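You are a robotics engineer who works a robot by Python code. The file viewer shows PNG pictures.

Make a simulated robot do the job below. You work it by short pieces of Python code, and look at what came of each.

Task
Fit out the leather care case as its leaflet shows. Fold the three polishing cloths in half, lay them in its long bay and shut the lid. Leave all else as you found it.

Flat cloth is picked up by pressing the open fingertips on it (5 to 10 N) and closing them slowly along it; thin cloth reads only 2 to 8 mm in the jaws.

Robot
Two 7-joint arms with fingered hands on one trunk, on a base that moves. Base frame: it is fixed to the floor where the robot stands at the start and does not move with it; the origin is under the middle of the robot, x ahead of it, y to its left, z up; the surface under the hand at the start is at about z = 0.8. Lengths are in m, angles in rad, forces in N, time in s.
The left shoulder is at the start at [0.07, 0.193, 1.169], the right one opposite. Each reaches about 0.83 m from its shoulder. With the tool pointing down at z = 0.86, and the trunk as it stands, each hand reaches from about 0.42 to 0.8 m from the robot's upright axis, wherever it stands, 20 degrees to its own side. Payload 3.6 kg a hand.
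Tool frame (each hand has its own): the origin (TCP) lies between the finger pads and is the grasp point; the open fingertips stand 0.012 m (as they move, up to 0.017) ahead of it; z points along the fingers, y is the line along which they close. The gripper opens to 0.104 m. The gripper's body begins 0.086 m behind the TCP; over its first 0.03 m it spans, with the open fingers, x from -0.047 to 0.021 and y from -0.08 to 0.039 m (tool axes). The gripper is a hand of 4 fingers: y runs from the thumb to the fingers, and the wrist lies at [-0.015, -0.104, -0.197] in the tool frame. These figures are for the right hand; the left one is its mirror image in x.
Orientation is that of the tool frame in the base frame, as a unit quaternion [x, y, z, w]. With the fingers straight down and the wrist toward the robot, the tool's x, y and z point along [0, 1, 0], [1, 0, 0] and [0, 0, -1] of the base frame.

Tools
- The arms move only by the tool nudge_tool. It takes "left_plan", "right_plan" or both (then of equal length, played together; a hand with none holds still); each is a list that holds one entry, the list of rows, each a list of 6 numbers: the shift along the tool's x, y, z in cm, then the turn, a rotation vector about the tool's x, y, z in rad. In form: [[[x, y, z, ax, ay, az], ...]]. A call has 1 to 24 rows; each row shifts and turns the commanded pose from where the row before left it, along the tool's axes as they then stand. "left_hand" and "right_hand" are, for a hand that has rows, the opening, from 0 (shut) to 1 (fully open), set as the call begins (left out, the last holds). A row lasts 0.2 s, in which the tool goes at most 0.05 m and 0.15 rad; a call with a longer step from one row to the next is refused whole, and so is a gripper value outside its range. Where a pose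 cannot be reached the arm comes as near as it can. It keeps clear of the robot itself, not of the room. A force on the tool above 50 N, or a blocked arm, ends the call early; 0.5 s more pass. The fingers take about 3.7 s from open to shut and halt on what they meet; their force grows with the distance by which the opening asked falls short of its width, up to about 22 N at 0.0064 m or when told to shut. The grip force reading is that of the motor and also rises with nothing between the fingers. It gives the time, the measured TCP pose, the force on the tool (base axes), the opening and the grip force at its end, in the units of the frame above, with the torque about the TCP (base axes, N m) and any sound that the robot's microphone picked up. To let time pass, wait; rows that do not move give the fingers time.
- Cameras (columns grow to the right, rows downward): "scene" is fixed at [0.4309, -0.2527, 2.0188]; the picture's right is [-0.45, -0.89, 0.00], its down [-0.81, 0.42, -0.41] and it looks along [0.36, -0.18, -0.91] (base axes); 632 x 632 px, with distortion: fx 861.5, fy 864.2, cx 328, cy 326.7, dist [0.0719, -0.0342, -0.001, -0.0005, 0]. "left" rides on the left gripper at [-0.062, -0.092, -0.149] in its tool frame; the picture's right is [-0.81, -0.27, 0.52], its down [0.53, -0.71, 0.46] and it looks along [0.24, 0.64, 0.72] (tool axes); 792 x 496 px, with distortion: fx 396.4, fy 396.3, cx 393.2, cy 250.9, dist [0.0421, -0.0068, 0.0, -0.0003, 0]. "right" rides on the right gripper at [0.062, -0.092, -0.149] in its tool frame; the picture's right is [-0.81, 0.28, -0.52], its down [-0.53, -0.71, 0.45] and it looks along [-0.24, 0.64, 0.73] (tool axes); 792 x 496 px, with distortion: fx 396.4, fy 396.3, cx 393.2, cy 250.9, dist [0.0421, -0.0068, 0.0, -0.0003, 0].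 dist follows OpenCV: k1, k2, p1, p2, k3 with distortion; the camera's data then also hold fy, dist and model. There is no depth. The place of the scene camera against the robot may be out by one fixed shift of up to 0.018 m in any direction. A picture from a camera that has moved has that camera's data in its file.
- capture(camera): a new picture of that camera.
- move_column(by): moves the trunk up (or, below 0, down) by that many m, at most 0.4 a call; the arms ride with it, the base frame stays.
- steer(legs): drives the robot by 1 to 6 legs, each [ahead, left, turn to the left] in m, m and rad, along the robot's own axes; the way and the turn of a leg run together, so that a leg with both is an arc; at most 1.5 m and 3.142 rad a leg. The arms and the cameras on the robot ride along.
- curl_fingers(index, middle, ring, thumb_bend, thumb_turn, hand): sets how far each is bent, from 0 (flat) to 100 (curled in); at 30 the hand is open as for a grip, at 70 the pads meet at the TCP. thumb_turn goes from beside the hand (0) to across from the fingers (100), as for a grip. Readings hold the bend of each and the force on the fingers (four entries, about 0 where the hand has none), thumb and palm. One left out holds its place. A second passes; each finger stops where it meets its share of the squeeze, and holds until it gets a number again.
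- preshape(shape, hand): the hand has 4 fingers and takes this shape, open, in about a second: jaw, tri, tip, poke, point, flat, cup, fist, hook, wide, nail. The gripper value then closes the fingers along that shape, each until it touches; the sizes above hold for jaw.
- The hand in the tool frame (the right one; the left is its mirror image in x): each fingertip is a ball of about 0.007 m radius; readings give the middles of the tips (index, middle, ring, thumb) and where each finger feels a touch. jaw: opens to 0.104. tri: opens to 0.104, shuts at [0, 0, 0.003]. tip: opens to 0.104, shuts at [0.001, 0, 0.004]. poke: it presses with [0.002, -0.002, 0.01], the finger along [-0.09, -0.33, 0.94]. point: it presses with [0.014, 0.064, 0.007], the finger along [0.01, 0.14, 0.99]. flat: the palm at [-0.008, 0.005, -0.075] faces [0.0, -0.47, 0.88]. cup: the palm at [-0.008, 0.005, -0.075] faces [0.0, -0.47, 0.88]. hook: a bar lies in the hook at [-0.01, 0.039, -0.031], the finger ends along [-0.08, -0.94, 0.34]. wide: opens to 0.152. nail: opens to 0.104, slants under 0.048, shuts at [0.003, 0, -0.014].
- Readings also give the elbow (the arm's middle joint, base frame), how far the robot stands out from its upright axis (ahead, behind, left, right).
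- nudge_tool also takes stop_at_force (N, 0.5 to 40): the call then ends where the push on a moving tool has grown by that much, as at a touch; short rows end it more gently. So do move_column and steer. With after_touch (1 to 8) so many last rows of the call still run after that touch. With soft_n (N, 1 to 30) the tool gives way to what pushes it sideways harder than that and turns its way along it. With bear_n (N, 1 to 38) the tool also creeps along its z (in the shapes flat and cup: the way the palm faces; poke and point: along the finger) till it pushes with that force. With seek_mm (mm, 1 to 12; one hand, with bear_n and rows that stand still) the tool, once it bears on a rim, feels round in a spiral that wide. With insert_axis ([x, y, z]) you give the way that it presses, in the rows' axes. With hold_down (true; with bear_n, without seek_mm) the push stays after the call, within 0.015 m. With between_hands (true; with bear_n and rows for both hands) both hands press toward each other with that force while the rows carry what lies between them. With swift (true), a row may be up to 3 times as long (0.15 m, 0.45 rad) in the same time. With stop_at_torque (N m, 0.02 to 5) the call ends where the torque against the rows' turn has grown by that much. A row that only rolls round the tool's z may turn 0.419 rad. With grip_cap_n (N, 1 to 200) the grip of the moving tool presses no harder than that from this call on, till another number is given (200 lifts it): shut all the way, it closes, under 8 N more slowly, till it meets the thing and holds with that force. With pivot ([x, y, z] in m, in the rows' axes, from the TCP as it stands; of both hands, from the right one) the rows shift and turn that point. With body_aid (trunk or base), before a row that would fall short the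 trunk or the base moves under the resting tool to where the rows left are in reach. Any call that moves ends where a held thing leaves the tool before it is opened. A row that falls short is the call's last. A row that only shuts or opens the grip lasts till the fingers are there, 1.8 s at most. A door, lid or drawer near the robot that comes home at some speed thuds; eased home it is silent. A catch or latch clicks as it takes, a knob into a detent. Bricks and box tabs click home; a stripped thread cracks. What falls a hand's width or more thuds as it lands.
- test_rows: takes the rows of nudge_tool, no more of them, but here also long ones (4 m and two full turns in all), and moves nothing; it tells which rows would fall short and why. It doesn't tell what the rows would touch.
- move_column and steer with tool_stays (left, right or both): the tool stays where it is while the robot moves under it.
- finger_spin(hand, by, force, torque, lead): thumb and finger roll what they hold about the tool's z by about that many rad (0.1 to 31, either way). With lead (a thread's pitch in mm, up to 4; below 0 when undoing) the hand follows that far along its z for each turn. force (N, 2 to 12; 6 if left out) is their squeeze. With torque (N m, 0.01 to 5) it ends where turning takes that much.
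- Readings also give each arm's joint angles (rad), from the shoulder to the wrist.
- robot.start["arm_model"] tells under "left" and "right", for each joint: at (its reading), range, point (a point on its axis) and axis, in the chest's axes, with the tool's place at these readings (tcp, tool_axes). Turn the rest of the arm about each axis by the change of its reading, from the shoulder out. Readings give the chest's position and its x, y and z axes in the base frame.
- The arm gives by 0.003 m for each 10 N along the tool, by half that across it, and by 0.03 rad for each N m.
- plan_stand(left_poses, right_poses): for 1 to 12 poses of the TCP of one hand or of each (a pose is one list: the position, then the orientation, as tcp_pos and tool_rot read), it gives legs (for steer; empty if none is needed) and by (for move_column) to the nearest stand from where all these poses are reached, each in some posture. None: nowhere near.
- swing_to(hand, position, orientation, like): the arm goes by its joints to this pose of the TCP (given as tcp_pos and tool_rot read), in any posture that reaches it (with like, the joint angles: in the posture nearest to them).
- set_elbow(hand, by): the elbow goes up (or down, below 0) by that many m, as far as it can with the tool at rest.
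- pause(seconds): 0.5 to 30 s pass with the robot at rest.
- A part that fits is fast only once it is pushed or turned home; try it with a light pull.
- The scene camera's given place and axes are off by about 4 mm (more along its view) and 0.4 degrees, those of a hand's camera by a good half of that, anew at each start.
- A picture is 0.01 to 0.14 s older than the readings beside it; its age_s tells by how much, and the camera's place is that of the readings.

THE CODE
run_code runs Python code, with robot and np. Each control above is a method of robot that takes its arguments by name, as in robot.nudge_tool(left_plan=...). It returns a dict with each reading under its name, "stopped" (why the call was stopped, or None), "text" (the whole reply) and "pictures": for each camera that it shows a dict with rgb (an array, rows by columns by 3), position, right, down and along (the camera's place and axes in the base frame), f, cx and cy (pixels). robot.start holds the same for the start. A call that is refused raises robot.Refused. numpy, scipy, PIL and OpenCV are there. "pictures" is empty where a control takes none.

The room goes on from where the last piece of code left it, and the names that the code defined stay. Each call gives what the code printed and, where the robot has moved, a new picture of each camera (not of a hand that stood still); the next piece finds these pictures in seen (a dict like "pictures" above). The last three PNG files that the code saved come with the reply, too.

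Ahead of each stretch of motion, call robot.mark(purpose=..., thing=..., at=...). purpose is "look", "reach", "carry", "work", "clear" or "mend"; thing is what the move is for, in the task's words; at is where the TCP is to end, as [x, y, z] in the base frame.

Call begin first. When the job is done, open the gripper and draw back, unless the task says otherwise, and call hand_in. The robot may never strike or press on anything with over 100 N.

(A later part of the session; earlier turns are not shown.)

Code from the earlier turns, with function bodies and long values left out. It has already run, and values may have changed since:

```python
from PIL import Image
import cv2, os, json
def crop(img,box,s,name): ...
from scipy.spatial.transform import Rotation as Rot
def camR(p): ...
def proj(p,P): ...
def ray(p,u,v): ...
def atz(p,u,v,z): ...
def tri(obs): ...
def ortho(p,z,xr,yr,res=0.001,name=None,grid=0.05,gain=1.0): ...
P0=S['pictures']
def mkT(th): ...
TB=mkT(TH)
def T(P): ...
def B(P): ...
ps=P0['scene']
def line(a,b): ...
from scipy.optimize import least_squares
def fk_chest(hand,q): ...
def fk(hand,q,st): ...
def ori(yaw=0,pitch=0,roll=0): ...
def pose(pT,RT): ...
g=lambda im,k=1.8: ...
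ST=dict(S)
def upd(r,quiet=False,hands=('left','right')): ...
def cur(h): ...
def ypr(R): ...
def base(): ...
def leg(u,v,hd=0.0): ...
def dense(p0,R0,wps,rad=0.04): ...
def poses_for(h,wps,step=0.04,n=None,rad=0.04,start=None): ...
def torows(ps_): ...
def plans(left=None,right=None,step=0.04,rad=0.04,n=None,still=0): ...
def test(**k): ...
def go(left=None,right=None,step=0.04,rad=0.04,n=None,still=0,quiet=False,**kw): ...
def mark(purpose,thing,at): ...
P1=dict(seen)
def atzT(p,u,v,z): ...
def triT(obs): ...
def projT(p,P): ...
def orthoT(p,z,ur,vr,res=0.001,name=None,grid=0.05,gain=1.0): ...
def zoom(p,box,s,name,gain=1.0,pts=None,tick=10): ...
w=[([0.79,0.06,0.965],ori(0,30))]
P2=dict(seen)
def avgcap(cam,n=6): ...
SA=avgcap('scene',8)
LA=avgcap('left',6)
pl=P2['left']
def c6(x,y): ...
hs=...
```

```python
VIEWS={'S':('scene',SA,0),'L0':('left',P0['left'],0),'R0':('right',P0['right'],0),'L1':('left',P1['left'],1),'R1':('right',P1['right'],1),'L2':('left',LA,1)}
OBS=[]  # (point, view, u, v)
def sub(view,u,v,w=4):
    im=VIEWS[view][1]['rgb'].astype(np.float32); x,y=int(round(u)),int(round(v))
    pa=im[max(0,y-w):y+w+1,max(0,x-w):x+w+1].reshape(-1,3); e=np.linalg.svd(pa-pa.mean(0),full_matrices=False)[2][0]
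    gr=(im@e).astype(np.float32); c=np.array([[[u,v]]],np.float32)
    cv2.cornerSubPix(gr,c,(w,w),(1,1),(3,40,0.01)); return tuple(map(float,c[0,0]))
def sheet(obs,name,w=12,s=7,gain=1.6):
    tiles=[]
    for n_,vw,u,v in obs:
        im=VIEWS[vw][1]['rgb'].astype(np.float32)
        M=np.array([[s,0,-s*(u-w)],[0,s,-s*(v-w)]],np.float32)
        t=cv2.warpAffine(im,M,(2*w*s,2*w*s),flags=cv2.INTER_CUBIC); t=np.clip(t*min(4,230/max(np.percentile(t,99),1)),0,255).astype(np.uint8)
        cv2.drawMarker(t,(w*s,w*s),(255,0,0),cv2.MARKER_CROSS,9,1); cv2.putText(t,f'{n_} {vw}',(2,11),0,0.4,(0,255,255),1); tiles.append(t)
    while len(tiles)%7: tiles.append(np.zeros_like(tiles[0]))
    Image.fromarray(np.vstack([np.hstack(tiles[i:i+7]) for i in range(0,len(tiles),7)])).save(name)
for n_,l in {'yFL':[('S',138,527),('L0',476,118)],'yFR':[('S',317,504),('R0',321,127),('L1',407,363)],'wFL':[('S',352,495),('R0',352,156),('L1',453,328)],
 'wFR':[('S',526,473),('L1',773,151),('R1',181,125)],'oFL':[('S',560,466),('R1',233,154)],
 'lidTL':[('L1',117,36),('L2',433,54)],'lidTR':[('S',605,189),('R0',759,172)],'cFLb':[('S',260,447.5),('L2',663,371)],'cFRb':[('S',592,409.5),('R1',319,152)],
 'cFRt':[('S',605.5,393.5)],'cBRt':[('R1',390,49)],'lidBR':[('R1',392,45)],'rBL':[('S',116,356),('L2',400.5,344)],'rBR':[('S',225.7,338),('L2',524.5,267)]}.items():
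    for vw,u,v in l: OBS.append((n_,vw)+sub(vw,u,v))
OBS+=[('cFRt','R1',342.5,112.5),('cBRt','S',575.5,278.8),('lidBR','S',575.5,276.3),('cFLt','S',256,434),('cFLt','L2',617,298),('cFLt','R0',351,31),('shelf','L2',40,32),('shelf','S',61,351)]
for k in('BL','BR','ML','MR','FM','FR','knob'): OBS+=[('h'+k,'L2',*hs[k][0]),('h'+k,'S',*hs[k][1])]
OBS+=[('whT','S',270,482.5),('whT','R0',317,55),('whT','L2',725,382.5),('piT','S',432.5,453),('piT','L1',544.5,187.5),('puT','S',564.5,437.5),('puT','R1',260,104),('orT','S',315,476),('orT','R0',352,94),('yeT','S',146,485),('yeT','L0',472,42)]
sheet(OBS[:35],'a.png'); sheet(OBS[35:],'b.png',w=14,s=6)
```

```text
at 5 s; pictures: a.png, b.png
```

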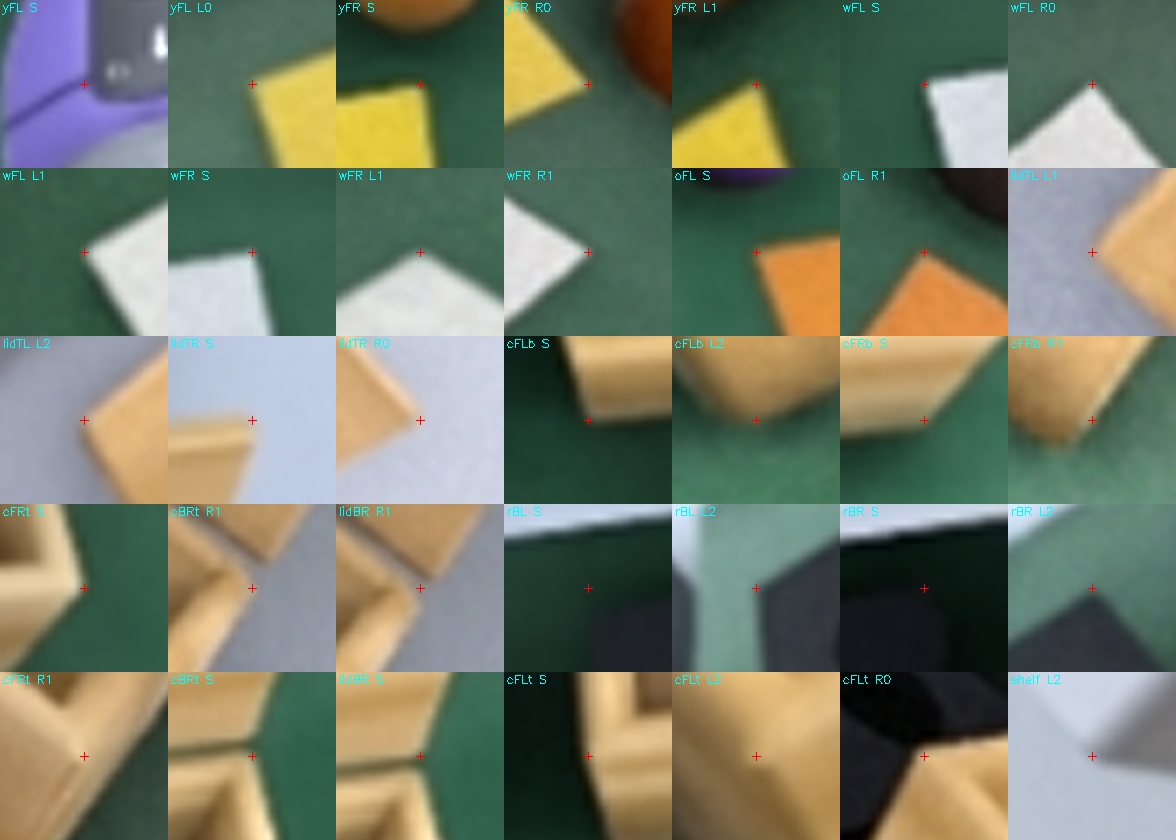

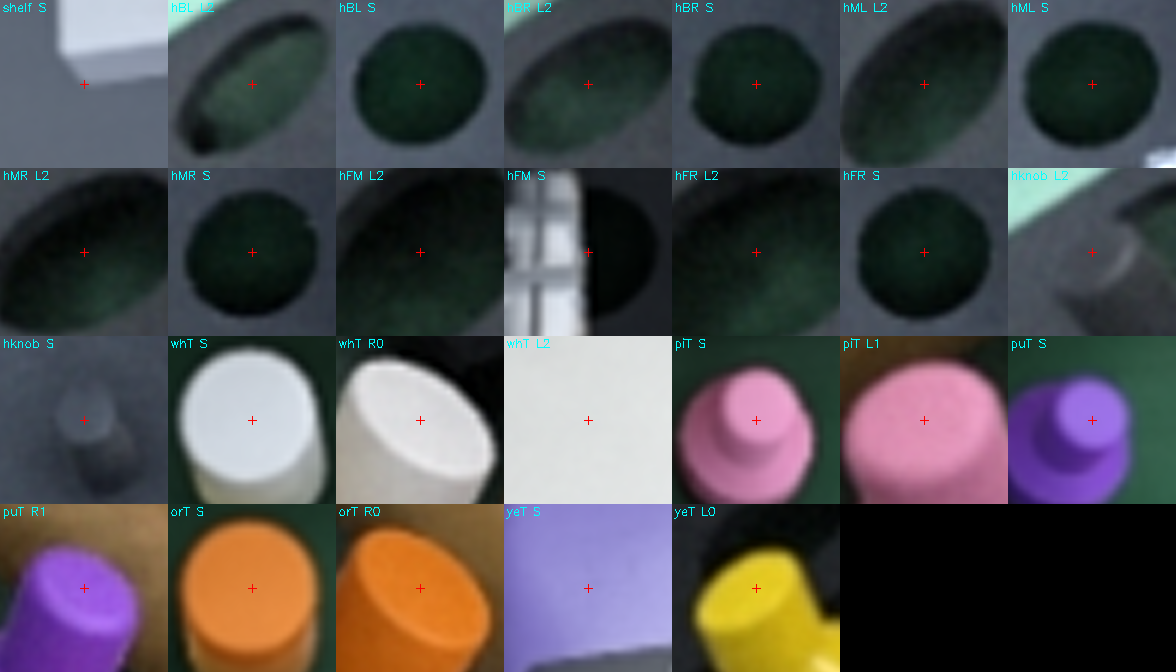

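```python
from scipy.ndimage import map_coordinates, gaussian_filter
PAR={};PRI={}
def par(n,v,s=None):
    v=np.atleast_1d(np.array(v,float)); PAR[n]=v.copy(); PRI[n]=(v.copy(),np.ones_like(v)*(np.array(s) if s is not None else 1e3))
par('cam_scene',np.zeros(6),[.012]*3+[.007]*3); par('cam_left',np.zeros(6),[.0025]*3+[.004]*3); par('cam_right',np.zeros(6),[.0025]*3+[.004]*3)
VW={}
def addview(n,cam,p):
    VW[n]=dict(cam=cam,p=p,im=gaussian_filter(p['rgb'].astype(float),(0.5,0.5,0)))
    if cam!='scene': par('v_'+n,np.zeros(6),[.0006]*3+[.0008]*3)
def camT(n,P=None):
    P=P or PAR; w=VW[n]; p=w['p']; d=P['cam_'+w['cam']]+(P['v_'+n] if w['cam']!='scene' else 0)
    R=TB.T@camR(p).T; u,_,vt=np.linalg.svd(R); R=u@vt
    q=dict(p); q['position']=T(p['position'])+R@d[:3]; R=R@Rot.from_rotvec(d[3:]).as_matrix(); q['right'],q['down'],q['along']=R.T
    return q   # camera in table frame
addview('S0','scene',P0['scene']); addview('S','scene',SA)
for n_,c_,p_ in(('L0','left',P0['left']),('R0','right',P0['right']),('L1','left',P1['left']),('R1','right',P1['right']),('L2','left',LA)): addview(n_,c_,p_)
def circ(c,r,R=np.eye(3),n=48):
    a=np.linspace(0,2*np.pi,n,endpoint=False); e=np.c_[np.cos(a),np.sin(a),0*a]@R.T; t=np.c_[-np.sin(a),np.cos(a),0*a]@R.T
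    return np.array(c)+r*e,t
def seg(a,b,n=20,m=0.06):
    a=np.array(a);b=np.array(b); s=np.linspace(m,1-m,n)[:,None]; return a+s*(b-a),np.tile((b-a)/np.linalg.norm(b-a),(n,1))
def cat(l): return np.vstack([x[0] for x in l]),np.vstack([x[1] for x in l])
def sil(c,ax,r,z0,z1,cp,n=10):
    d=cp-c; d=d-ax*(d@ax); D=np.linalg.norm(d); d/=D; e=np.cross(ax,d); ca=r/D; sa=np.sqrt(1-ca*ca)
    return cat([seg(c+r*(ca*d+s*sa*e)+ax*z0,c+r*(ca*d+s*sa*e)+ax*z1,n,0.1) for s in(1,-1)])
FE={}; MEAS={}; PTS=[]
def measure(view,f,w=3.0,thr=2.0,keep=None):
    c=camT(view); X,t=FE[f](PAR,c['position']); uv=proj(c,X); d=proj(c,X+t*1e-4)-uv
    nn=np.c_[-d[:,1],d[:,0]]/(np.linalg.norm(d,axis=1)[:,None]+1e-12); im=VW[view]['im']; H,W=im.shape[:2]
    s=np.arange(-w-1,w+1.01,0.25); idx=[];m=[]
    for i in range(len(X)):
        if not(3<uv[i,0]<W-4 and 3<uv[i,1]<H-4): continue
        if keep is not None and not keep(i,uv[i]): continue
        tt=np.array([nn[i,1],-nn[i,0]]); q=uv[i]+s[:,None,None]*nn[i]+np.array([-1,0,1])[None,:,None]*tt
        pr_=np.stack([map_coordinates(im[...,k],[q[...,1],q[...,0]],order=1,mode='nearest').mean(1) for k in range(3)],1)
        gr=np.linalg.norm(pr_[8:]-pr_[:-8],axis=1)/2; ss=s[4:-4]; j=np.argmax(gr)
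        if gr[j]<thr or j==0 or j==len(gr)-1: continue
        lo=j;hi=j
        while lo>0 and gr[lo-1]>0.6*gr[j]: lo-=1
        while hi<len(gr)-1 and gr[hi+1]>0.6*gr[j]: hi+=1
        wv=gr[lo:hi+1]-0.6*gr[j]; idx.append(i); m.append(uv[i]+nn[i]*(ss[lo:hi+1]@wv/wv.sum()))
    if idx: MEAS[(view,f)]=dict(idx=np.array(idx),uv=np.array(m),n=nn[idx],keep=keep,thr=thr)
    else: MEAS.pop((view,f),None)
def solve(free=None,keys=None,verbose=True,pts=True):
    free=free or list(PAR); keys=keys or list(MEAS); sz=np.cumsum([0]+[len(PAR[k]) for k in free])
    def unp(x):
        P=dict(PAR); P.update({k:x[sz[i]:sz[i+1]] for i,k in enumerate(free)}); return P
    def parts(P):
        C={v:camT(v,P) for v in set([k[0] for k in keys]+([o[1] for o in PTS] if pts else []))}; out=[]
        for k in keys:
            m=MEAS[k]; X,_=FE[k[1]](P,C[k[0]]['position']); out.append(((proj(C[k[0]],X[m['idx']])-m['uv'])*m['n']).sum(1))
        po=[proj(C[v],P['p_'+n_])[0]-(a,b) for n_,v,a,b in PTS] if pts else []
        return out,po
    def res(x):
        P=unp(x); e,po=parts(P); rob=lambda r,c: np.sign(r)*c*np.sqrt(np.log1p((r/c)**2))
        return np.concatenate([rob(r,0.5)/0.3*min(1,np.sqrt(12/len(r))) for r in e]+[rob(r,1.0)/0.5 for r in po]+[(P[k]-PRI[k][0])/PRI[k][1] for k in free])
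    x0=np.concatenate([PAR[k] for k in free])
    o=least_squares(res,x0,x_scale=1e-3,max_nfev=25,diff_step=None); PAR.update({k:v.copy() for k,v in unp(o.x).items() if k in free})
    cov=np.linalg.pinv(o.jac.T@o.jac); sd=np.sqrt(np.diag(cov)); global SD; SD={k:sd[sz[i]:sz[i+1]] for i,k in enumerate(free)}
    if verbose:
        e,po=parts(PAR); print({f'{k[0]}:{k[1]}':(len(r),round(float(np.median(np.abs(r))),2)) for k,r in zip(keys,e)})
        if po: print('pts',{f'{o_[0]}:{o_[1]}':round(float(np.linalg.norm(r)),1) for o_,r in zip(PTS,po)})
def remeasure(w=2.0,keys=None):
    for k in list(keys or MEAS):
        if k in MEAS: measure(k[0],k[1],w,MEAS[k]['thr'],MEAS[k]['keep'])
def show(view,feats,box,s,name,gain=1.6,meas=True):
    c=camT(view); im=Image.fromarray(g(VW[view]['p']['rgb'],gain)).crop(box); im=np.array(im.resize((int(im.width*s),int(im.height*s)),Image.BICUBIC))
    for f in feats:
        X=FE[f](PAR,c['position'])[0] if isinstance(f,str) else np.atleast_2d(f)
        for u,v in proj(c,X):
            if abs(u)<5000: cv2.circle(im,(int(round((u+.5-box[0])*s)),int(round((v+.5-box[1])*s))),1,(0,255,255),-1)
        if meas and isinstance(f,str) and (view,f) in MEAS:
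            for u,v in MEAS[(view,f)]['uv']: cv2.circle(im,(int(round((u+.5-box[0])*s)),int(round((v+.5-box[1])*s))),1,(255,0,0),-1)
    Image.fromarray(im).save(name)
def rep(*ks):
    for k in ks: print(k,PAR[k],'+-',SD.get(k))
# point observations
for n_,v_,a,b in OBS:
    if n_ in('yFR','wFL','wFR','oFL','lidTL','shelf','whT','piT','puT','orT','hBL','hBR','hML','hMR','hFR','hknob','lidTR'): PTS.append((n_,v_,a,b))
VIEWS['S0']=('scene',P0['scene'],0)
PTS+=[('yFL','S0')+sub('S0',138,527),('yFL','L0')+sub('L0',476,118)]
for n_ in set(o[0] for o in PTS): par('p_'+n_,tri([(camT(o[1]),o[2],o[3]) for o in PTS if o[0]==n_])[0])
for n_ in('yFR','wFL','wFR','oFL','yFL'): PRI['p_'+n_][0][2]=0.801; PRI['p_'+n_][1][2]=0.003
import time;t0=time.time();solve();print(time.time()-t0)
rep('cam_scene','cam_left','cam_right',*[k for k in PAR if k[:2]=='p_'])
```

```text
{}
pts {'yFR:S': 0.1, 'yFR:R0': 0.1, 'yFR:L1': 0.1, 'wFL:S': 0.1, 'wFL:R0': 0.3, 'wFL:L1': 0.2, 'wFR:S': 0.4, 'wFR:L1': 0.1, 'wFR:R1': 0.1, 'oFL:S': 0.1, 'oFL:R1': 0.0, 'lidTL:L1': 0.1, 'lidTL:L2': 0.1, 'lidTR:S': 0.0, 'lidTR:R0': 0.0, 'shelf:L2': 0.0, 'shelf:S': 0.0, 'hBL:L2': 0.0, 'hBL:S': 0.1, 'hBR:L2': 0.0, 'hBR:S': 0.0, 'hML:L2': 0.0, 'hML:S': 0.1, 'hMR:L2': 0.0, 'hMR:S': 0.0, 'hFR:L2': 0.0, 'hFR:S': 0.1, 'hknob:L2': 0.2, 'hknob:S': 0.3, 'whT:S': 0.4, 'whT:R0': 0.1, 'whT:L2': 0.1, 'piT:S': 0.8, 'piT:L1': 0.2, 'puT:S': 0.2, 'puT:R1': 0.1, 'orT:S': 0.4, 'orT:R0': 0.4, 'yFL:S0': 0.1, 'yFL:L0': 0.1}
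14.716789245605469
cam_scene [ 0.0022 -0.001   0.0081  0.0012  0.0001  0.0039] +- [0.005  0.0053 0.003  0.0044 0.0039 0.0025]
cam_left [ 0.0004  0.0015 -0.0014 -0.0014 -0.0004 -0.0013] +- [0.0018 0.0016 0.0014 0.0034 0.003  0.0024]
cam_right [ 0.0012 -0.0009  0.0013  0.001   0.0015  0.0006] +- [0.0019 0.0018 0.0019 0.0034 0.0033 0.0031]
p_shelf [0.8731 0.1411 1.175 ] +- [0.0021 0.0024 0.0019]
p_lidTR [ 1.0711 -0.5301  1.0476] +- [0.003  0.0026 0.0027]
p_yFR [ 0.764  -0.1081  0.8001] +- [0.0021 0.0021 0.0016]
p_hBL [0.9861 0.1294 0.8194] +- [0.0028 0.0025 0.0021]
p_piT [ 0.799  -0.2756  0.8586] +- [0.0023 0.002  0.0022]
p_puT [ 0.7992 -0.4597  0.855 ] +- [0.0022 0.002  0.0017]
p_lidTL [ 1.0678 -0.0394  1.0503] +- [0.0028 0.0024 0.0017]
p_yFL [0.7631 0.1419 0.8019] +- [0.0023 0.0024 0.002 ]
p_oFL [ 0.7738 -0.4592  0.8019] +- [0.0022 0.002  0.0017]
p_hknob [0.9344 0.0731 0.8585] +- [0.0025 0.0023 0.0017]
p_whT [ 0.7889 -0.0482  0.8497] +- [0.0019 0.002  0.0014]
p_hMR [0.9406 0.0222 0.8191] +- [0.0026 0.0023 0.0019]
p_wFL [ 0.7687 -0.1582  0.8019] +- [0.0021 0.002  0.0016]
p_orT [ 0.7895 -0.1102  0.8501] +- [0.0021 0.0021 0.0016]
p_wFR [ 0.7694 -0.4086  0.8009] +- [0.002  0.002  0.0014]
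p_hBR [0.9923 0.0251 0.8195] +- [0.0027 0.0023 0.002 ]
p_hML [0.934  0.1263 0.819 ] +- [0.0026 0.0025 0.002 ]
p_hFR [0.8887 0.0191 0.8183] +- [0.0025 0.0022 0.0019]
at 5 s; pictures: none, as the robot has not moved
```

```python
par('z0',[0.8],0.003)
par('rackd',[0.0825,0.0825,0.052,0.016,0.019,0.0585,0.007],[.003,.003,.002,.002,.003,.004,.002])  # half u, half v, pitch, hole r, plate top, knob top, knob r
par('rack0',[0.9375,0.074,np.radians(3.4)],[.01,.01,.05])
HOLES={'BL':(1,1),'BM':(1,0),'BR':(1,-1),'ML':(0,1),'MR':(0,-1),'FL':(-1,1),'FM':(-1,0),'FR':(-1,-1)}
def rackfeats(tag,posef):
    def hole(ij):
        def f(P,cp):
            c,R=posef(P); d=P['rackd']; return circ(c+R@np.array([ij[0]*d[2],ij[1]*d[2],d[4]]),d[3],R,32)
        return f
    for k,ij in HOLES.items(): FE[tag+k]=hole(ij)
    def edge(a,b):
        def f(P,cp):
            c,R=posef(P); d=P['rackd']; return seg(c+R@np.array([a[0]*d[0],a[1]*d[1],d[4]]),c+R@np.array([b[0]*d[0],b[1]*d[1],d[4]]),24)
        return f
    for k,(a,b) in dict(eB=((1,1),(1,-1)),eF=((-1,1),(-1,-1)),eL=((1,1),(-1,1)),eR=((1,-1),(-1,-1))).items(): FE[tag+k]=edge(a,b)
    def kn(P,cp):
        c,R=posef(P); d=P['rackd']; return circ(c+R@np.array([0,0,d[5]]),d[6],R,20)
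    FE[tag+'knob']=kn
rackfeats('r0',lambda P:(np.array([P['rack0'][0],P['rack0'][1],P['z0'][0]]),mkT(P['rack0'][2])))
par('cased',[0.091,0.2455,0.065,0.008,0.006],[.004,.004,.004,.002,.003])  # half W, half L, H, wall, floor
par('case0',[0.943,-0.283,0.0],[.01,.01,.02])
def casefeats(tag,key):
    def E(a,b,n=24):
        def f(P,cp):
            d=P['cased']; c=np.array([P[key][0],P[key][1],P['z0'][0]]); R=mkT(P[key][2])
            def pt(s):
                i=d[3] if s[3] else 0; return c+R@np.array([s[0]*(d[0]-i),s[1]*(d[1]-i),{'b':0,'t':d[2],'f':d[4]}[s[2]]])
            return seg(pt(a),pt(b),n)
        return f
    for lv,inn,nm in(('b',0,'ob'),('t',0,'ot'),('t',1,'it'),('f',1,'if')):
        for k,(a,b) in dict(B=((1,1),(1,-1)),F=((-1,1),(-1,-1)),L=((1,1),(-1,1)),R=((1,-1),(-1,-1))).items(): FE[tag+nm+k]=E(a+(lv,inn),b+(lv,inn),40 if k in'BF' else 20)
casefeats('c','case0')
rf=['r0'+k for k in list(HOLES)+['eB','eF','eL','eR','knob']]
cf=['c'+a+b for a in('ot','it') for b in 'BFLR']+['cobF','cifB','cifL','cifR']
show('S',rf+cf,(100,260,632,480),2.6,'a.png',1.8); show('L2',rf+cf,(380,130,792,470),3,'b.png',2.2); show('R1',cf,(90,0,420,170),4,'c.png',1.8)
```

```text
at 5 s; pictures: a.png, b.png, c.png
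```

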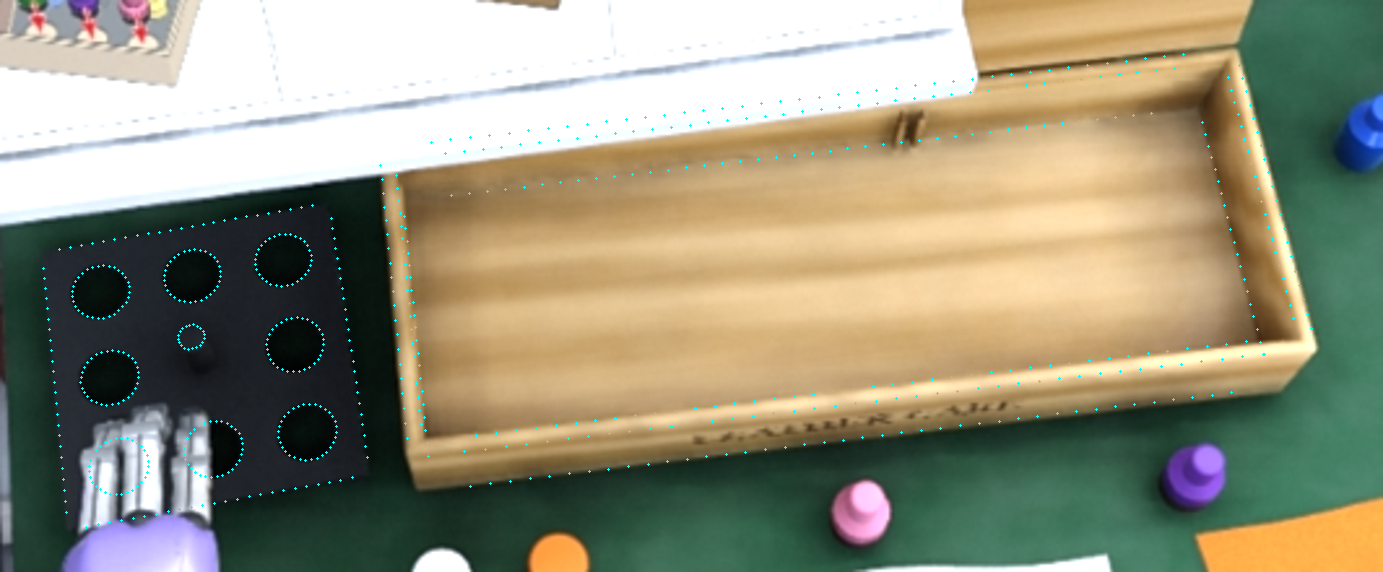

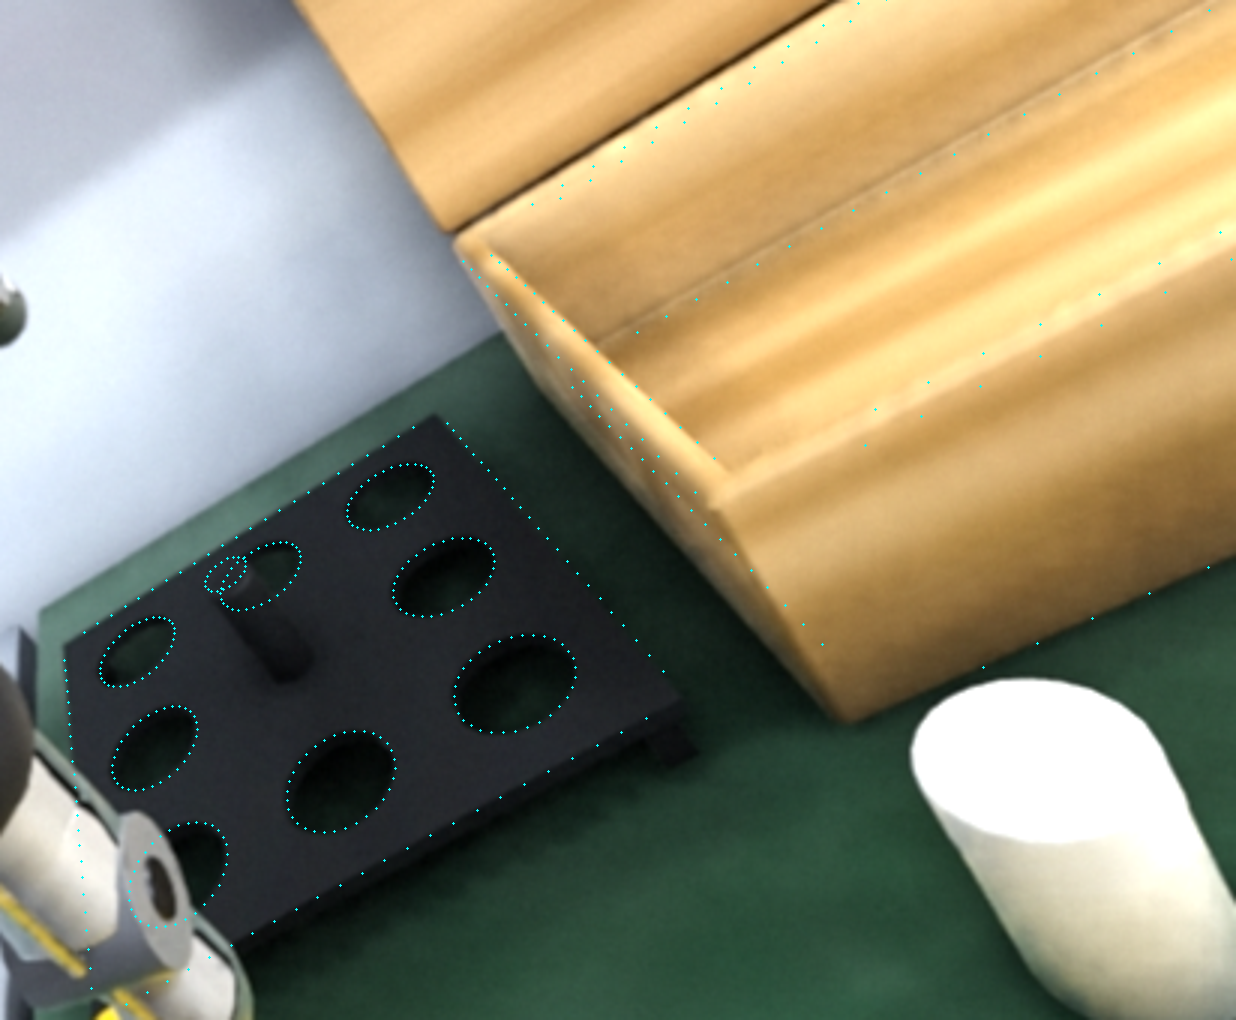

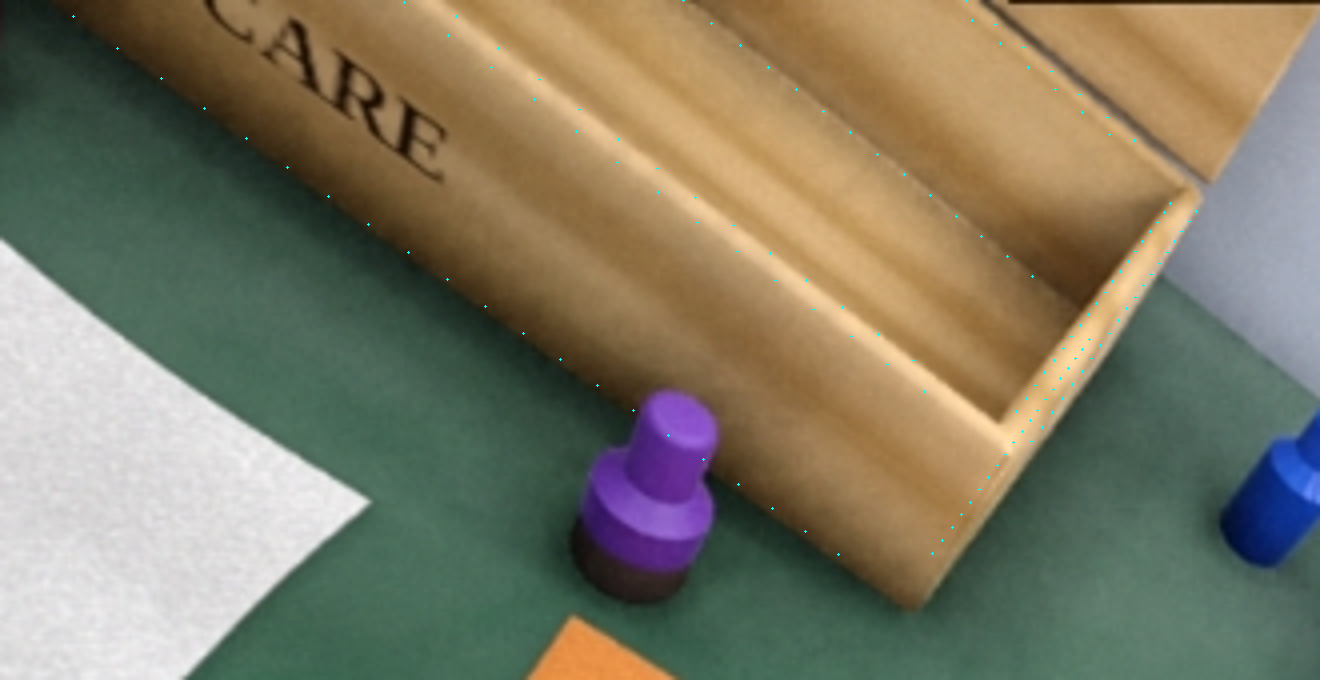

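```python
class Rec(dict):
    def __init__(s,*a): super().__init__(*a); s.used=set()
    def __getitem__(s,k): s.used.add(k); return super().__getitem__(k)
def camT(n,P=None):
    P=PAR if P is None else P; w=VW[n]; p=w['p']; d=P['cam_'+w['cam']]+(P['v_'+n] if w['cam']!='scene' else 0)
    if 'R' not in w:
        u,_,vt=np.linalg.svd(TB.T@camR(p).T); w['R']=u@vt
    R=w['R']; q=dict(p); q['position']=T(p['position'])+R@d[:3]; R=R@cv2.Rodrigues(d[3:])[0]; q['right'],q['down'],q['along']=R.T
    return q
EXTRA={}  # name -> function(P) giving whitened residuals
def solve(free=None,it=6,verbose=True,keys=None):
    global SD
    free=list(free or PAR); sz=np.cumsum([0]+[len(PAR[k]) for k in free]); off={k:sz[i] for i,k in enumerate(free)}; N=sz[-1]
    blocks=[]
    for k in (keys or MEAS):
        def f(P,k=k):
            m=MEAS[k]; c=camT(k[0],P); return ((proj(c,FE[k[1]](P,c['position'])[0][m['idx']])-m['uv'])*m['n']).sum(1)
        blocks.append((f'{k[0]}:{k[1]}',f,0.3*max(1,np.sqrt(len(MEAS[k]['idx'])/12)),0.5))
    for n_,v,a,b in PTS: blocks.append((f'{v}:{n_}',lambda P,n_=n_,v=v,a=a,b=b: proj(camT(v,P),P['p_'+n_])[0]-(a,b),0.5,1.0))
    for n_,f in EXTRA.items(): blocks.append((n_,f,1.0,4.0))
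    act=[]
    for b in blocks:
        P=Rec(PAR); b[1](P); dep=[k for k in P.used if k in off]
        if dep: act.append(b+(dep,))
    for _ in range(it):
        H=np.zeros((N,N)); gv=np.zeros(N); info={}
        for nm,f,sg,cc,dep in act:
            r=f(PAR); info[nm]=(len(r),round(float(np.median(np.abs(r))),2)); cols=[];J=[]
            for k in dep:
                for j in range(len(PAR[k])):
                    PAR[k][j]+=1e-6; J.append((f(PAR)-r)/1e-6); PAR[k][j]-=1e-6; cols.append(off[k]+j)
            J=np.array(J).T; w=1/(1+(r/cc)**2)/sg**2
            H[np.ix_(cols,cols)]+=J.T@(J*w[:,None]); gv[cols]+=J.T@(w*r)
        for k in free:
            i=np.arange(off[k],off[k]+len(PAR[k])); H[i,i]+=1/PRI[k][1]**2; gv[i]+=(PAR[k]-PRI[k][0])/PRI[k][1]**2
        dx=-np.linalg.solve(H,gv)
        for k in free: PAR[k]+=dx[off[k]:off[k]+len(PAR[k])]
        if np.abs(dx).max()<2e-5: break
    sd=np.sqrt(np.diag(np.linalg.inv(H))); SD.update({k:sd[off[k]:off[k]+len(PAR[k])] for k in free})
    if verbose: print('blocks',len(info),'worse than 0.4 px:',{k:v for k,v in info.items() if v[1]>0.4})
PTS[:]=[o for o in PTS if o[0][0]!='h']
for k in [k for k in PAR if k.startswith('p_h')]: del PAR[k]
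for f in rf:
    measure('S0',f,2.5,1.2)
    if f[2:] not in('FL','FM','eF','eL'): measure('S',f,2.5,1.0)
    if f[2:] not in('FL','BM','eL','eF','knob'): measure('L2',f,3,1.0)
for f in('cobF','citF','cotR','cotL','cifR'): measure('S',f,3,3)
measure('S','cotB',2,3,keep=lambda i,uv:uv[0]>480); MEAS.pop(('S','cotB'))
for v_,fs in{'L2':['cobF','cobL','citL'],'R1':['cobF','citF','cobR'],'R0':['cobF'],'L1':['cobF']}.items():
    for f in fs: measure(v_,f,4,2.5,keep={'R0':lambda i,uv:uv[0]<430 and uv[0]>365,'L1':lambda i,uv:uv[0]>385}.get(v_))
t0=time.time(); solve(); remeasure(); solve(); print(time.time()-t0)
rep('cam_scene','cam_left','cam_right','z0','rackd','rack0','cased','case0',*[k for k in PAR if k[:2]=='v_'])
show('S',rf+cf,(100,260,632,480),2.6,'a.png',1.8); show('L2',rf+cf,(380,130,792,470),3,'b.png',2.2)
```

```text
blocks 71 worse than 0.4 px: {'S:piT': (2, 0.53)}
blocks 71 worse than 0.4 px: {'S:piT': (2, 0.54)}
4.375354290008545
cam_scene [-0.0007 -0.0072  0.0096 -0.0041  0.0022  0.0029] +- [0.0026 0.0027 0.0024 0.0019 0.0017 0.0016]
cam_left [ 0.0007  0.0009 -0.0015 -0.0039 -0.0008 -0.001 ] +- [0.0016 0.0013 0.0012 0.0015 0.0015 0.0012]
cam_right [ 0.0014 -0.0012  0.0013  0.0006  0.0022 -0.0018] +- [0.0017 0.0017 0.0015 0.0028 0.0024 0.0016]
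z0 [0.8009] +- [0.0011]
rackd [0.0817 0.0821 0.052  0.0161 0.0187 0.0526 0.0067] +- [0.0002 0.0002 0.0001 0.     0.0004 0.0006 0.0001]
rack0 [0.9363 0.0742 0.0589] +- [0.0017 0.002  0.0018]
cased [0.0913 0.2453 0.0667 0.0077 0.003 ] +- [0.0037 0.0005 0.0004 0.0002 0.0006]
case0 [ 0.9414 -0.2827 -0.0064] +- [0.0039 0.0019 0.0017]
v_L0 [-0.0001  0.0001  0.     -0.0001 -0.0001 -0.    ] +- [0.0005 0.0006 0.0006 0.0008 0.0008 0.0008]
v_R0 [ 0.     -0.0003  0.0001  0.0002 -0.     -0.0002] +- [0.0005 0.0005 0.0006 0.0008 0.0008 0.0008]
v_L1 [-0.     -0.0001 -0.0001  0.0001  0.      0.    ] +- [0.0005 0.0005 0.0005 0.0008 0.0008 0.0007]
v_R1 [ 0.      0.0002  0.     -0.0002  0.0001  0.0001] +- [0.0006 0.0005 0.0006 0.0008 0.0008 0.0008]
v_L2 [ 0.0001  0.0001 -0.0001 -0.0002  0.     -0.    ] +- [0.0005 0.0005 0.0005 0.0008 0.0007 0.0007]
at 5 s; pictures: a.png, b.png
```

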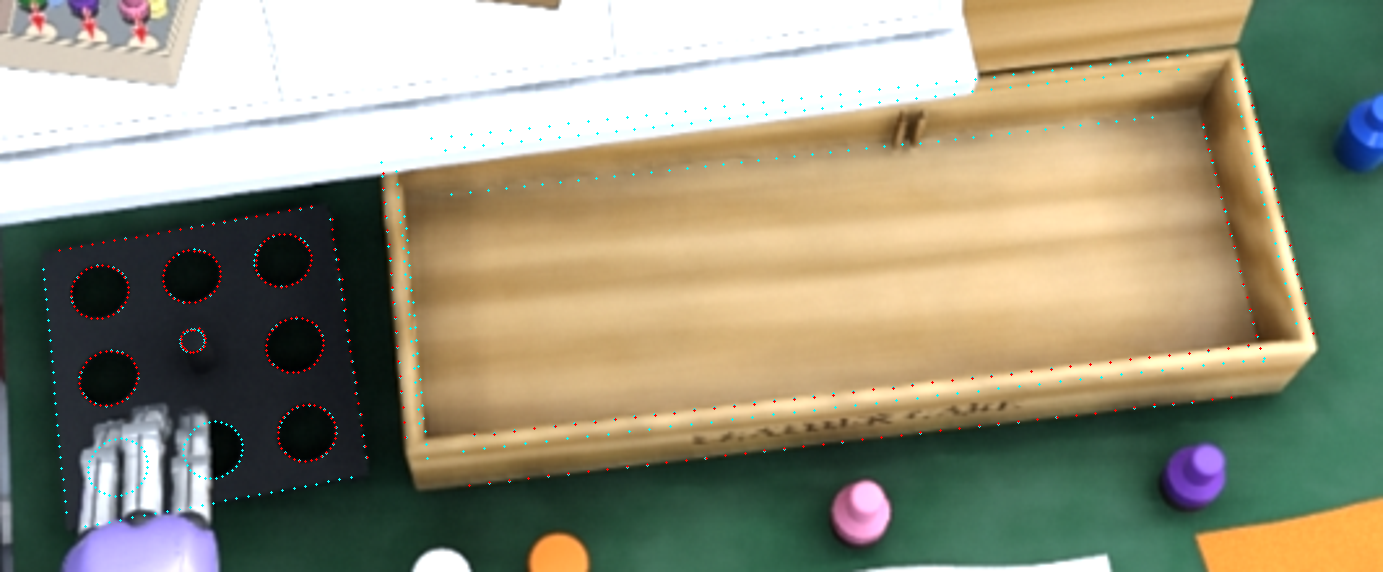

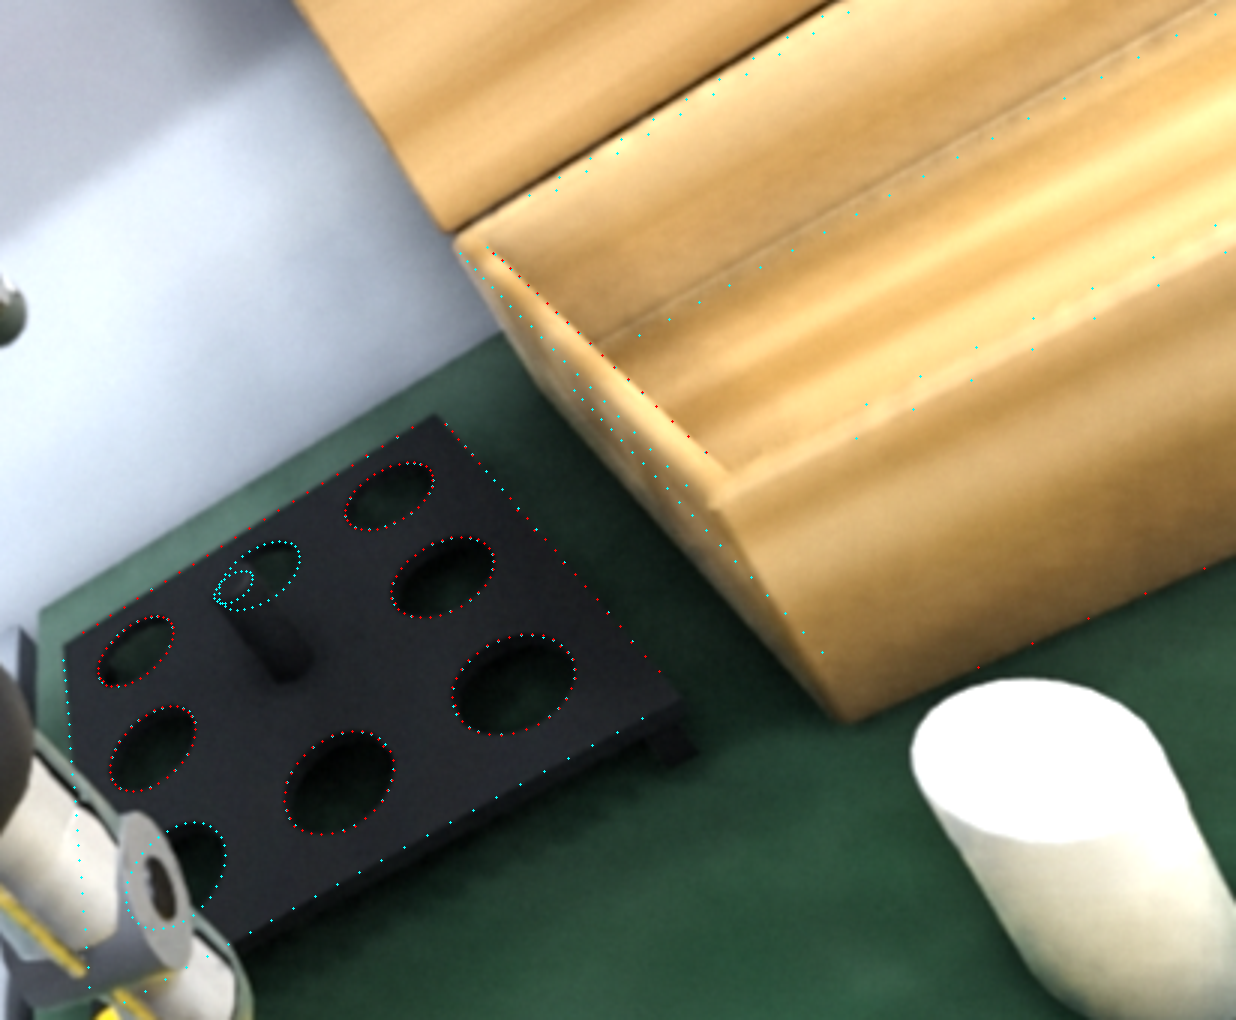

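```python
Rk=ori(-5,0)
kp=np.array([PAR['rack0'][0],PAR['rack0'][1],0.843])-Rk@np.array([0.003,0.001,0])
w=[(kp+[-0.008,0,0.055],ori(-5,3),0.03),(kp,Rk)]
if test(left=w):
    mark('reach','rack',kp); r=go(left=w,left_hand=0.42,step=0.03); print(ST['left_joint angles'],T(ST['left_elbow']),ST['left_fingertips'],ST['chest position'])
```

```text
8 rows: every row is in reach
t 6.9 stopped: None
left T [0.9349 0.0723 0.8423] ypr [-4.9  0.  -0.2] F [-0.1 -0.1  0. ] gap 0.0429 grip 0.0
["left joints allow a turn about the tool's z of: [0.349, -1.047]"]
[1.812, 0.501, -1.532, 0.853, 1.223, -0.754, 0.393] [0.5585 0.1671 1.101 ] [[-0.0058, 0.0281, 0.0049], [0.0109, 0.0286, 0.0044], [0.0267, 0.0289, -0.0005], [-0.0003, -0.0298, 0.0029]] [0.1952, -0.2313, 1.1794]
at 7 s; pictures: scene, left
```

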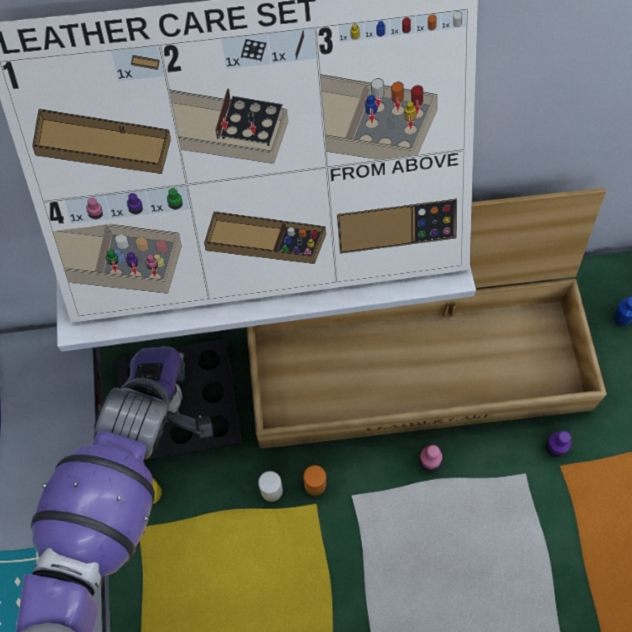

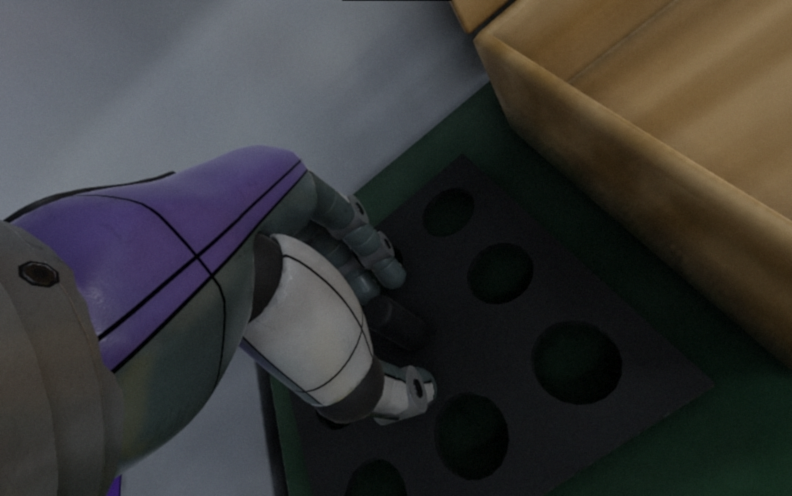

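```python
addview('L3','left',avgcap('left',6))
def tipsT(h):
    p,R=cur(h); return np.array(ST[h+'_fingertips'])@R.T+p
for f in('BR','MR','FR','FM','eR','eB'): measure('L3','r0'+f,5,0.8,keep=lambda i,uv:uv[0]>400)
measure('L3','cobL',4,2); measure('L3','citL',4,2)
solve(); remeasure(); solve()
rep('cam_scene','cam_left','z0','rackd','rack0','cased','case0','v_L3')
p,R=cur('left'); print('knob in tool',R.T@(np.r_[PAR['rack0'][:2],0.84]-p))
show('L3',rf+cf+[tipsT('left')],(300,0,792,496),2.4,'a.png',3)
```

```text
blocks 79 worse than 0.4 px: {'S:piT': (2, 0.55)}
blocks 79 worse than 0.4 px: {'S:piT': (2, 0.55)}
cam_scene [-0.0001 -0.0057  0.0097 -0.0029  0.0019  0.0028] +- [0.0025 0.0026 0.0022 0.0018 0.0015 0.0014]
cam_left [ 0.0007  0.0009 -0.0018 -0.0031 -0.001  -0.0008] +- [0.0016 0.0013 0.0011 0.0011 0.0012 0.0011]
z0 [0.8009] +- [0.0009]
rackd [0.0817 0.0819 0.052  0.0162 0.0193 0.0532 0.0067] +- [0.0002 0.0002 0.0001 0.     0.0003 0.0005 0.0001]
rack0 [0.9359 0.0739 0.0588] +- [0.0014 0.0019 0.0015]
cased [0.0913 0.2453 0.0663 0.0079 0.0029] +- [0.0037 0.0005 0.0003 0.0002 0.0006]
case0 [ 0.9415 -0.2829 -0.0069] +- [0.0039 0.0017 0.0014]
v_L3 [-0.0002  0.     -0.0001 -0.0003  0.0001  0.    ] +- [0.0005 0.0005 0.0005 0.0007 0.0007 0.0007]
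knob in tool [0.0017 0.001  0.0023]
at 7 s; pictures: a.png
```

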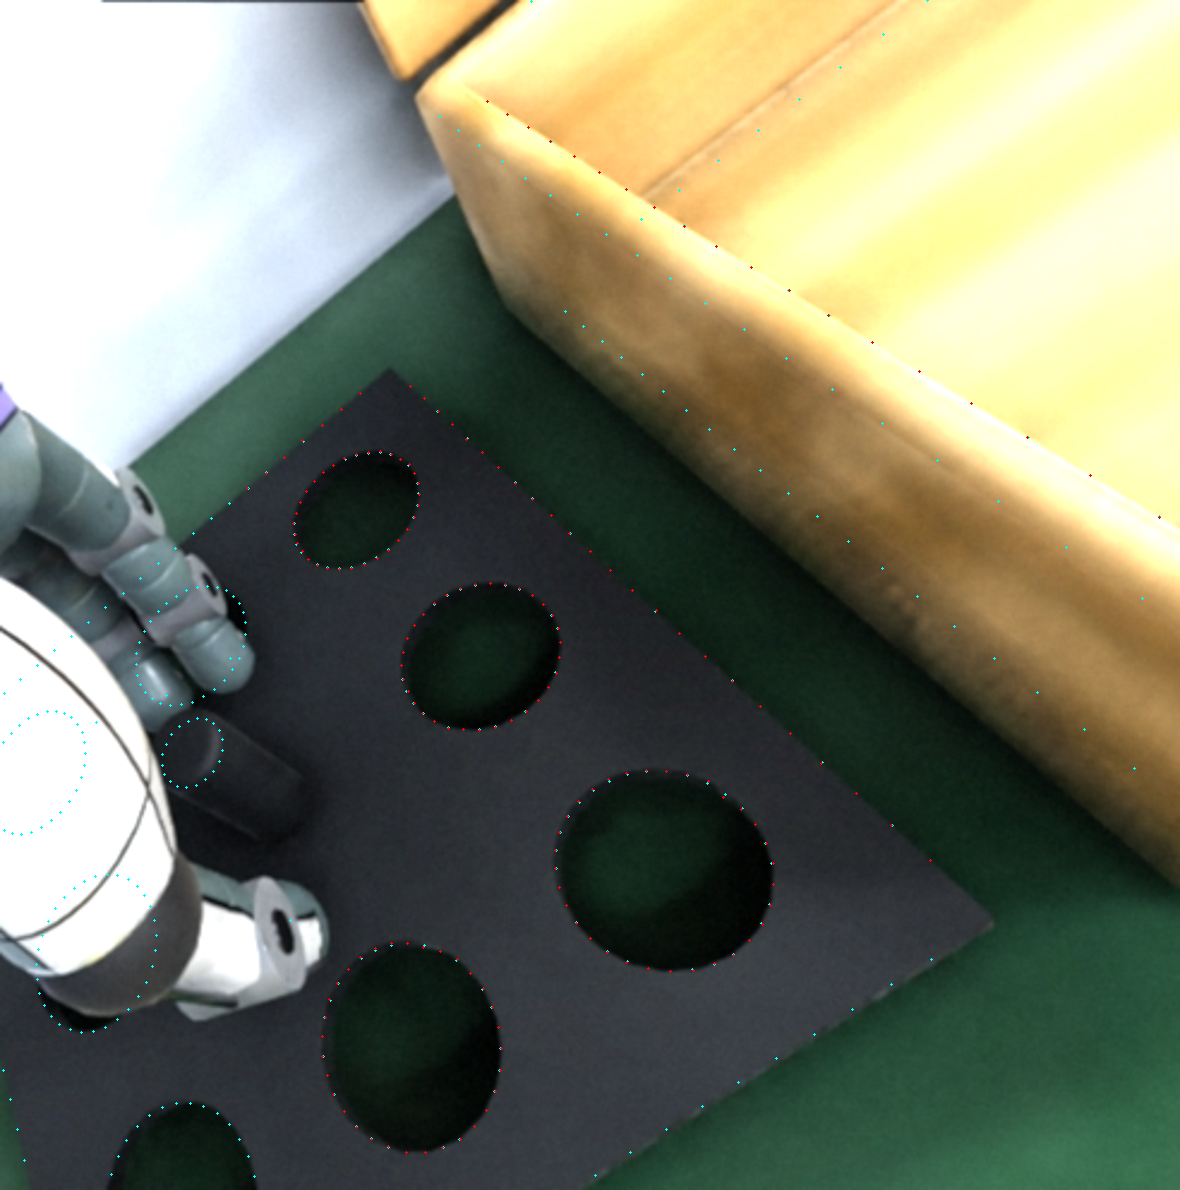

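```python
Z=[0.0]*6
def grip(h,val,n=1,**kw):
    r=robot.nudge_tool(**{h+'_plan':[[Z]*n],h+'_hand':val},**kw); upd(r,hands=[h]); print(ST[h+'_fingertips'],ST[h+'_finger forces']); return r
r=grip('left',0.0,grip_cap_n=18)
```

```text
t 8.9 stopped: None
left T [0.9348 0.0721 0.8424] ypr [-4.9  0.1 -0.1] F [ 0.  -0.1  0.1] gap 0.0076 grip 12.6
["left joints allow a turn about the tool's z of: [0.349, -1.047]"]
[[-0.0052, 0.0115, 0.0041], [0.0113, 0.0081, 0.0042], [0.0271, 0.0055, -0.0001], [-0.0007, -0.0114, 0.0018]] [8.5, 4.5, 0.0, 0.1, 11.9, 0.0]
at 9 s; pictures: scene, left
```

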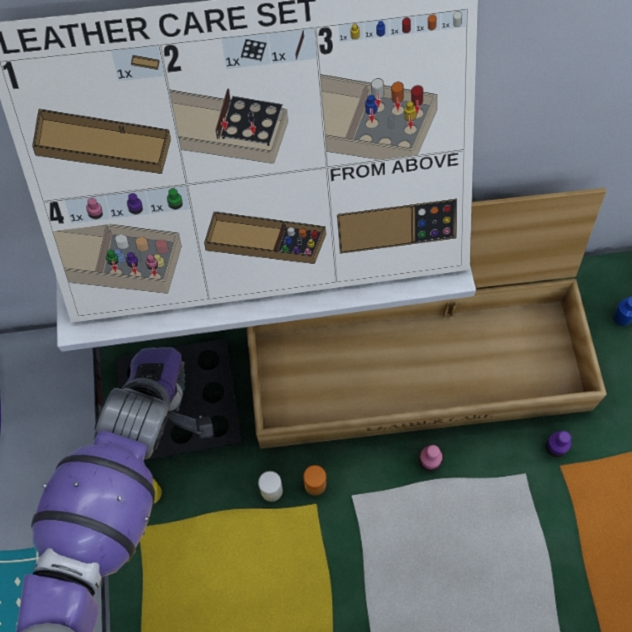

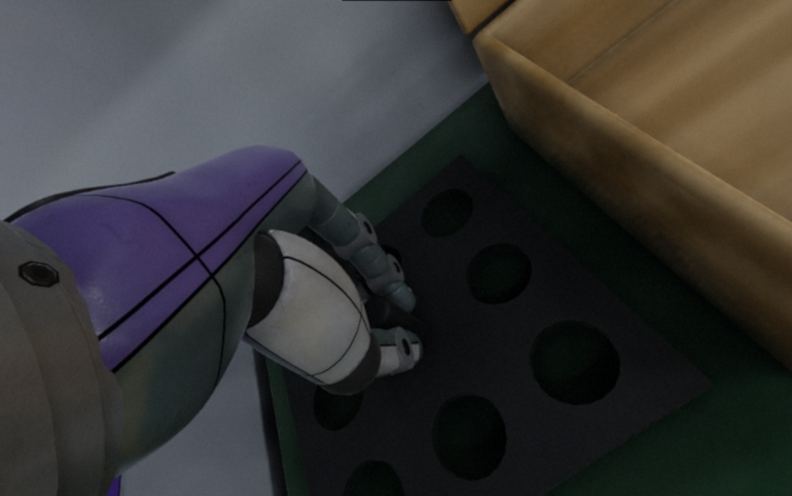

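```python
def tlong(h,p,R):
    return robot.test_rows(**{h+'_plan':[torows([cur(h),(np.array(p,float),R)])]})['text'].split('\n')[0]
u0,v0,_=base()
for d in(0.74,0.77,0.80,0.83,0.86,0.90):
    print(d,tlong('right',[u0+d,v0-0.193,0.86],ori()))
print(ST['stands out'])
```

```text
0.74 right hand would fall short: row 1 (row 1: joint 1, 2 at its end (1 is at the shoulder); short by 0.039 m and 0.0 rad; another posture of the arm reaches the last pose; with body_aid the robot looks for a place from which the rows are in reach)
0.77 right hand would fall short: row 1 (row 1: joint 1, 2 at its end (1 is at the shoulder); short by 0.066 m and 0.0 rad; the last pose is in reach with the trunk moved by -0.05 m; with body_aid the robot looks for a place from which the rows are in reach)
0.8 right hand would fall short: row 1 (row 1: joint 1, 2 at its end (1 is at the shoulder); short by 0.094 m and 0.0 rad; the last pose is in reach with the trunk moved by -0.15 m; with body_aid the robot looks for a place from which the rows are in reach)
0.83 right hand would fall short: row 1 (row 1: joint 1, 2 at its end (1 is at the shoulder); short by 0.122 m and 0.0 rad; no clear posture reaches the last pose from here; it does with the base 0.1 m ahead and 0.0 to the left and the trunk moved by -0.15; with body_aid the robot looks for a place from which the rows are in reach)
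0.86 right hand would fall short: row 1 (row 1: joint 1, 2 at its end (1 is at the shoulder); short by 0.151 m and 0.0 rad; no clear posture reaches the last pose from here; it does with the base 0.1 m ahead and 0.0 to the left and the trunk moved by -0.15; with body_aid the robot looks for a place from which the rows are in reach)
0.9 right hand would fall short: row 1 (row 1: joint 1, 2 at its end (1 is at the shoulder); short by 0.189 m and 0.0 rad; no clear posture reaches the last pose from here; it does with the base 0.2 m ahead and 0.0 to the left; with body_aid the robot looks for a place from which the rows are in reach)
[0.78, 0.26, 0.38, 0.55]
at 9 s; pictures: scene
```

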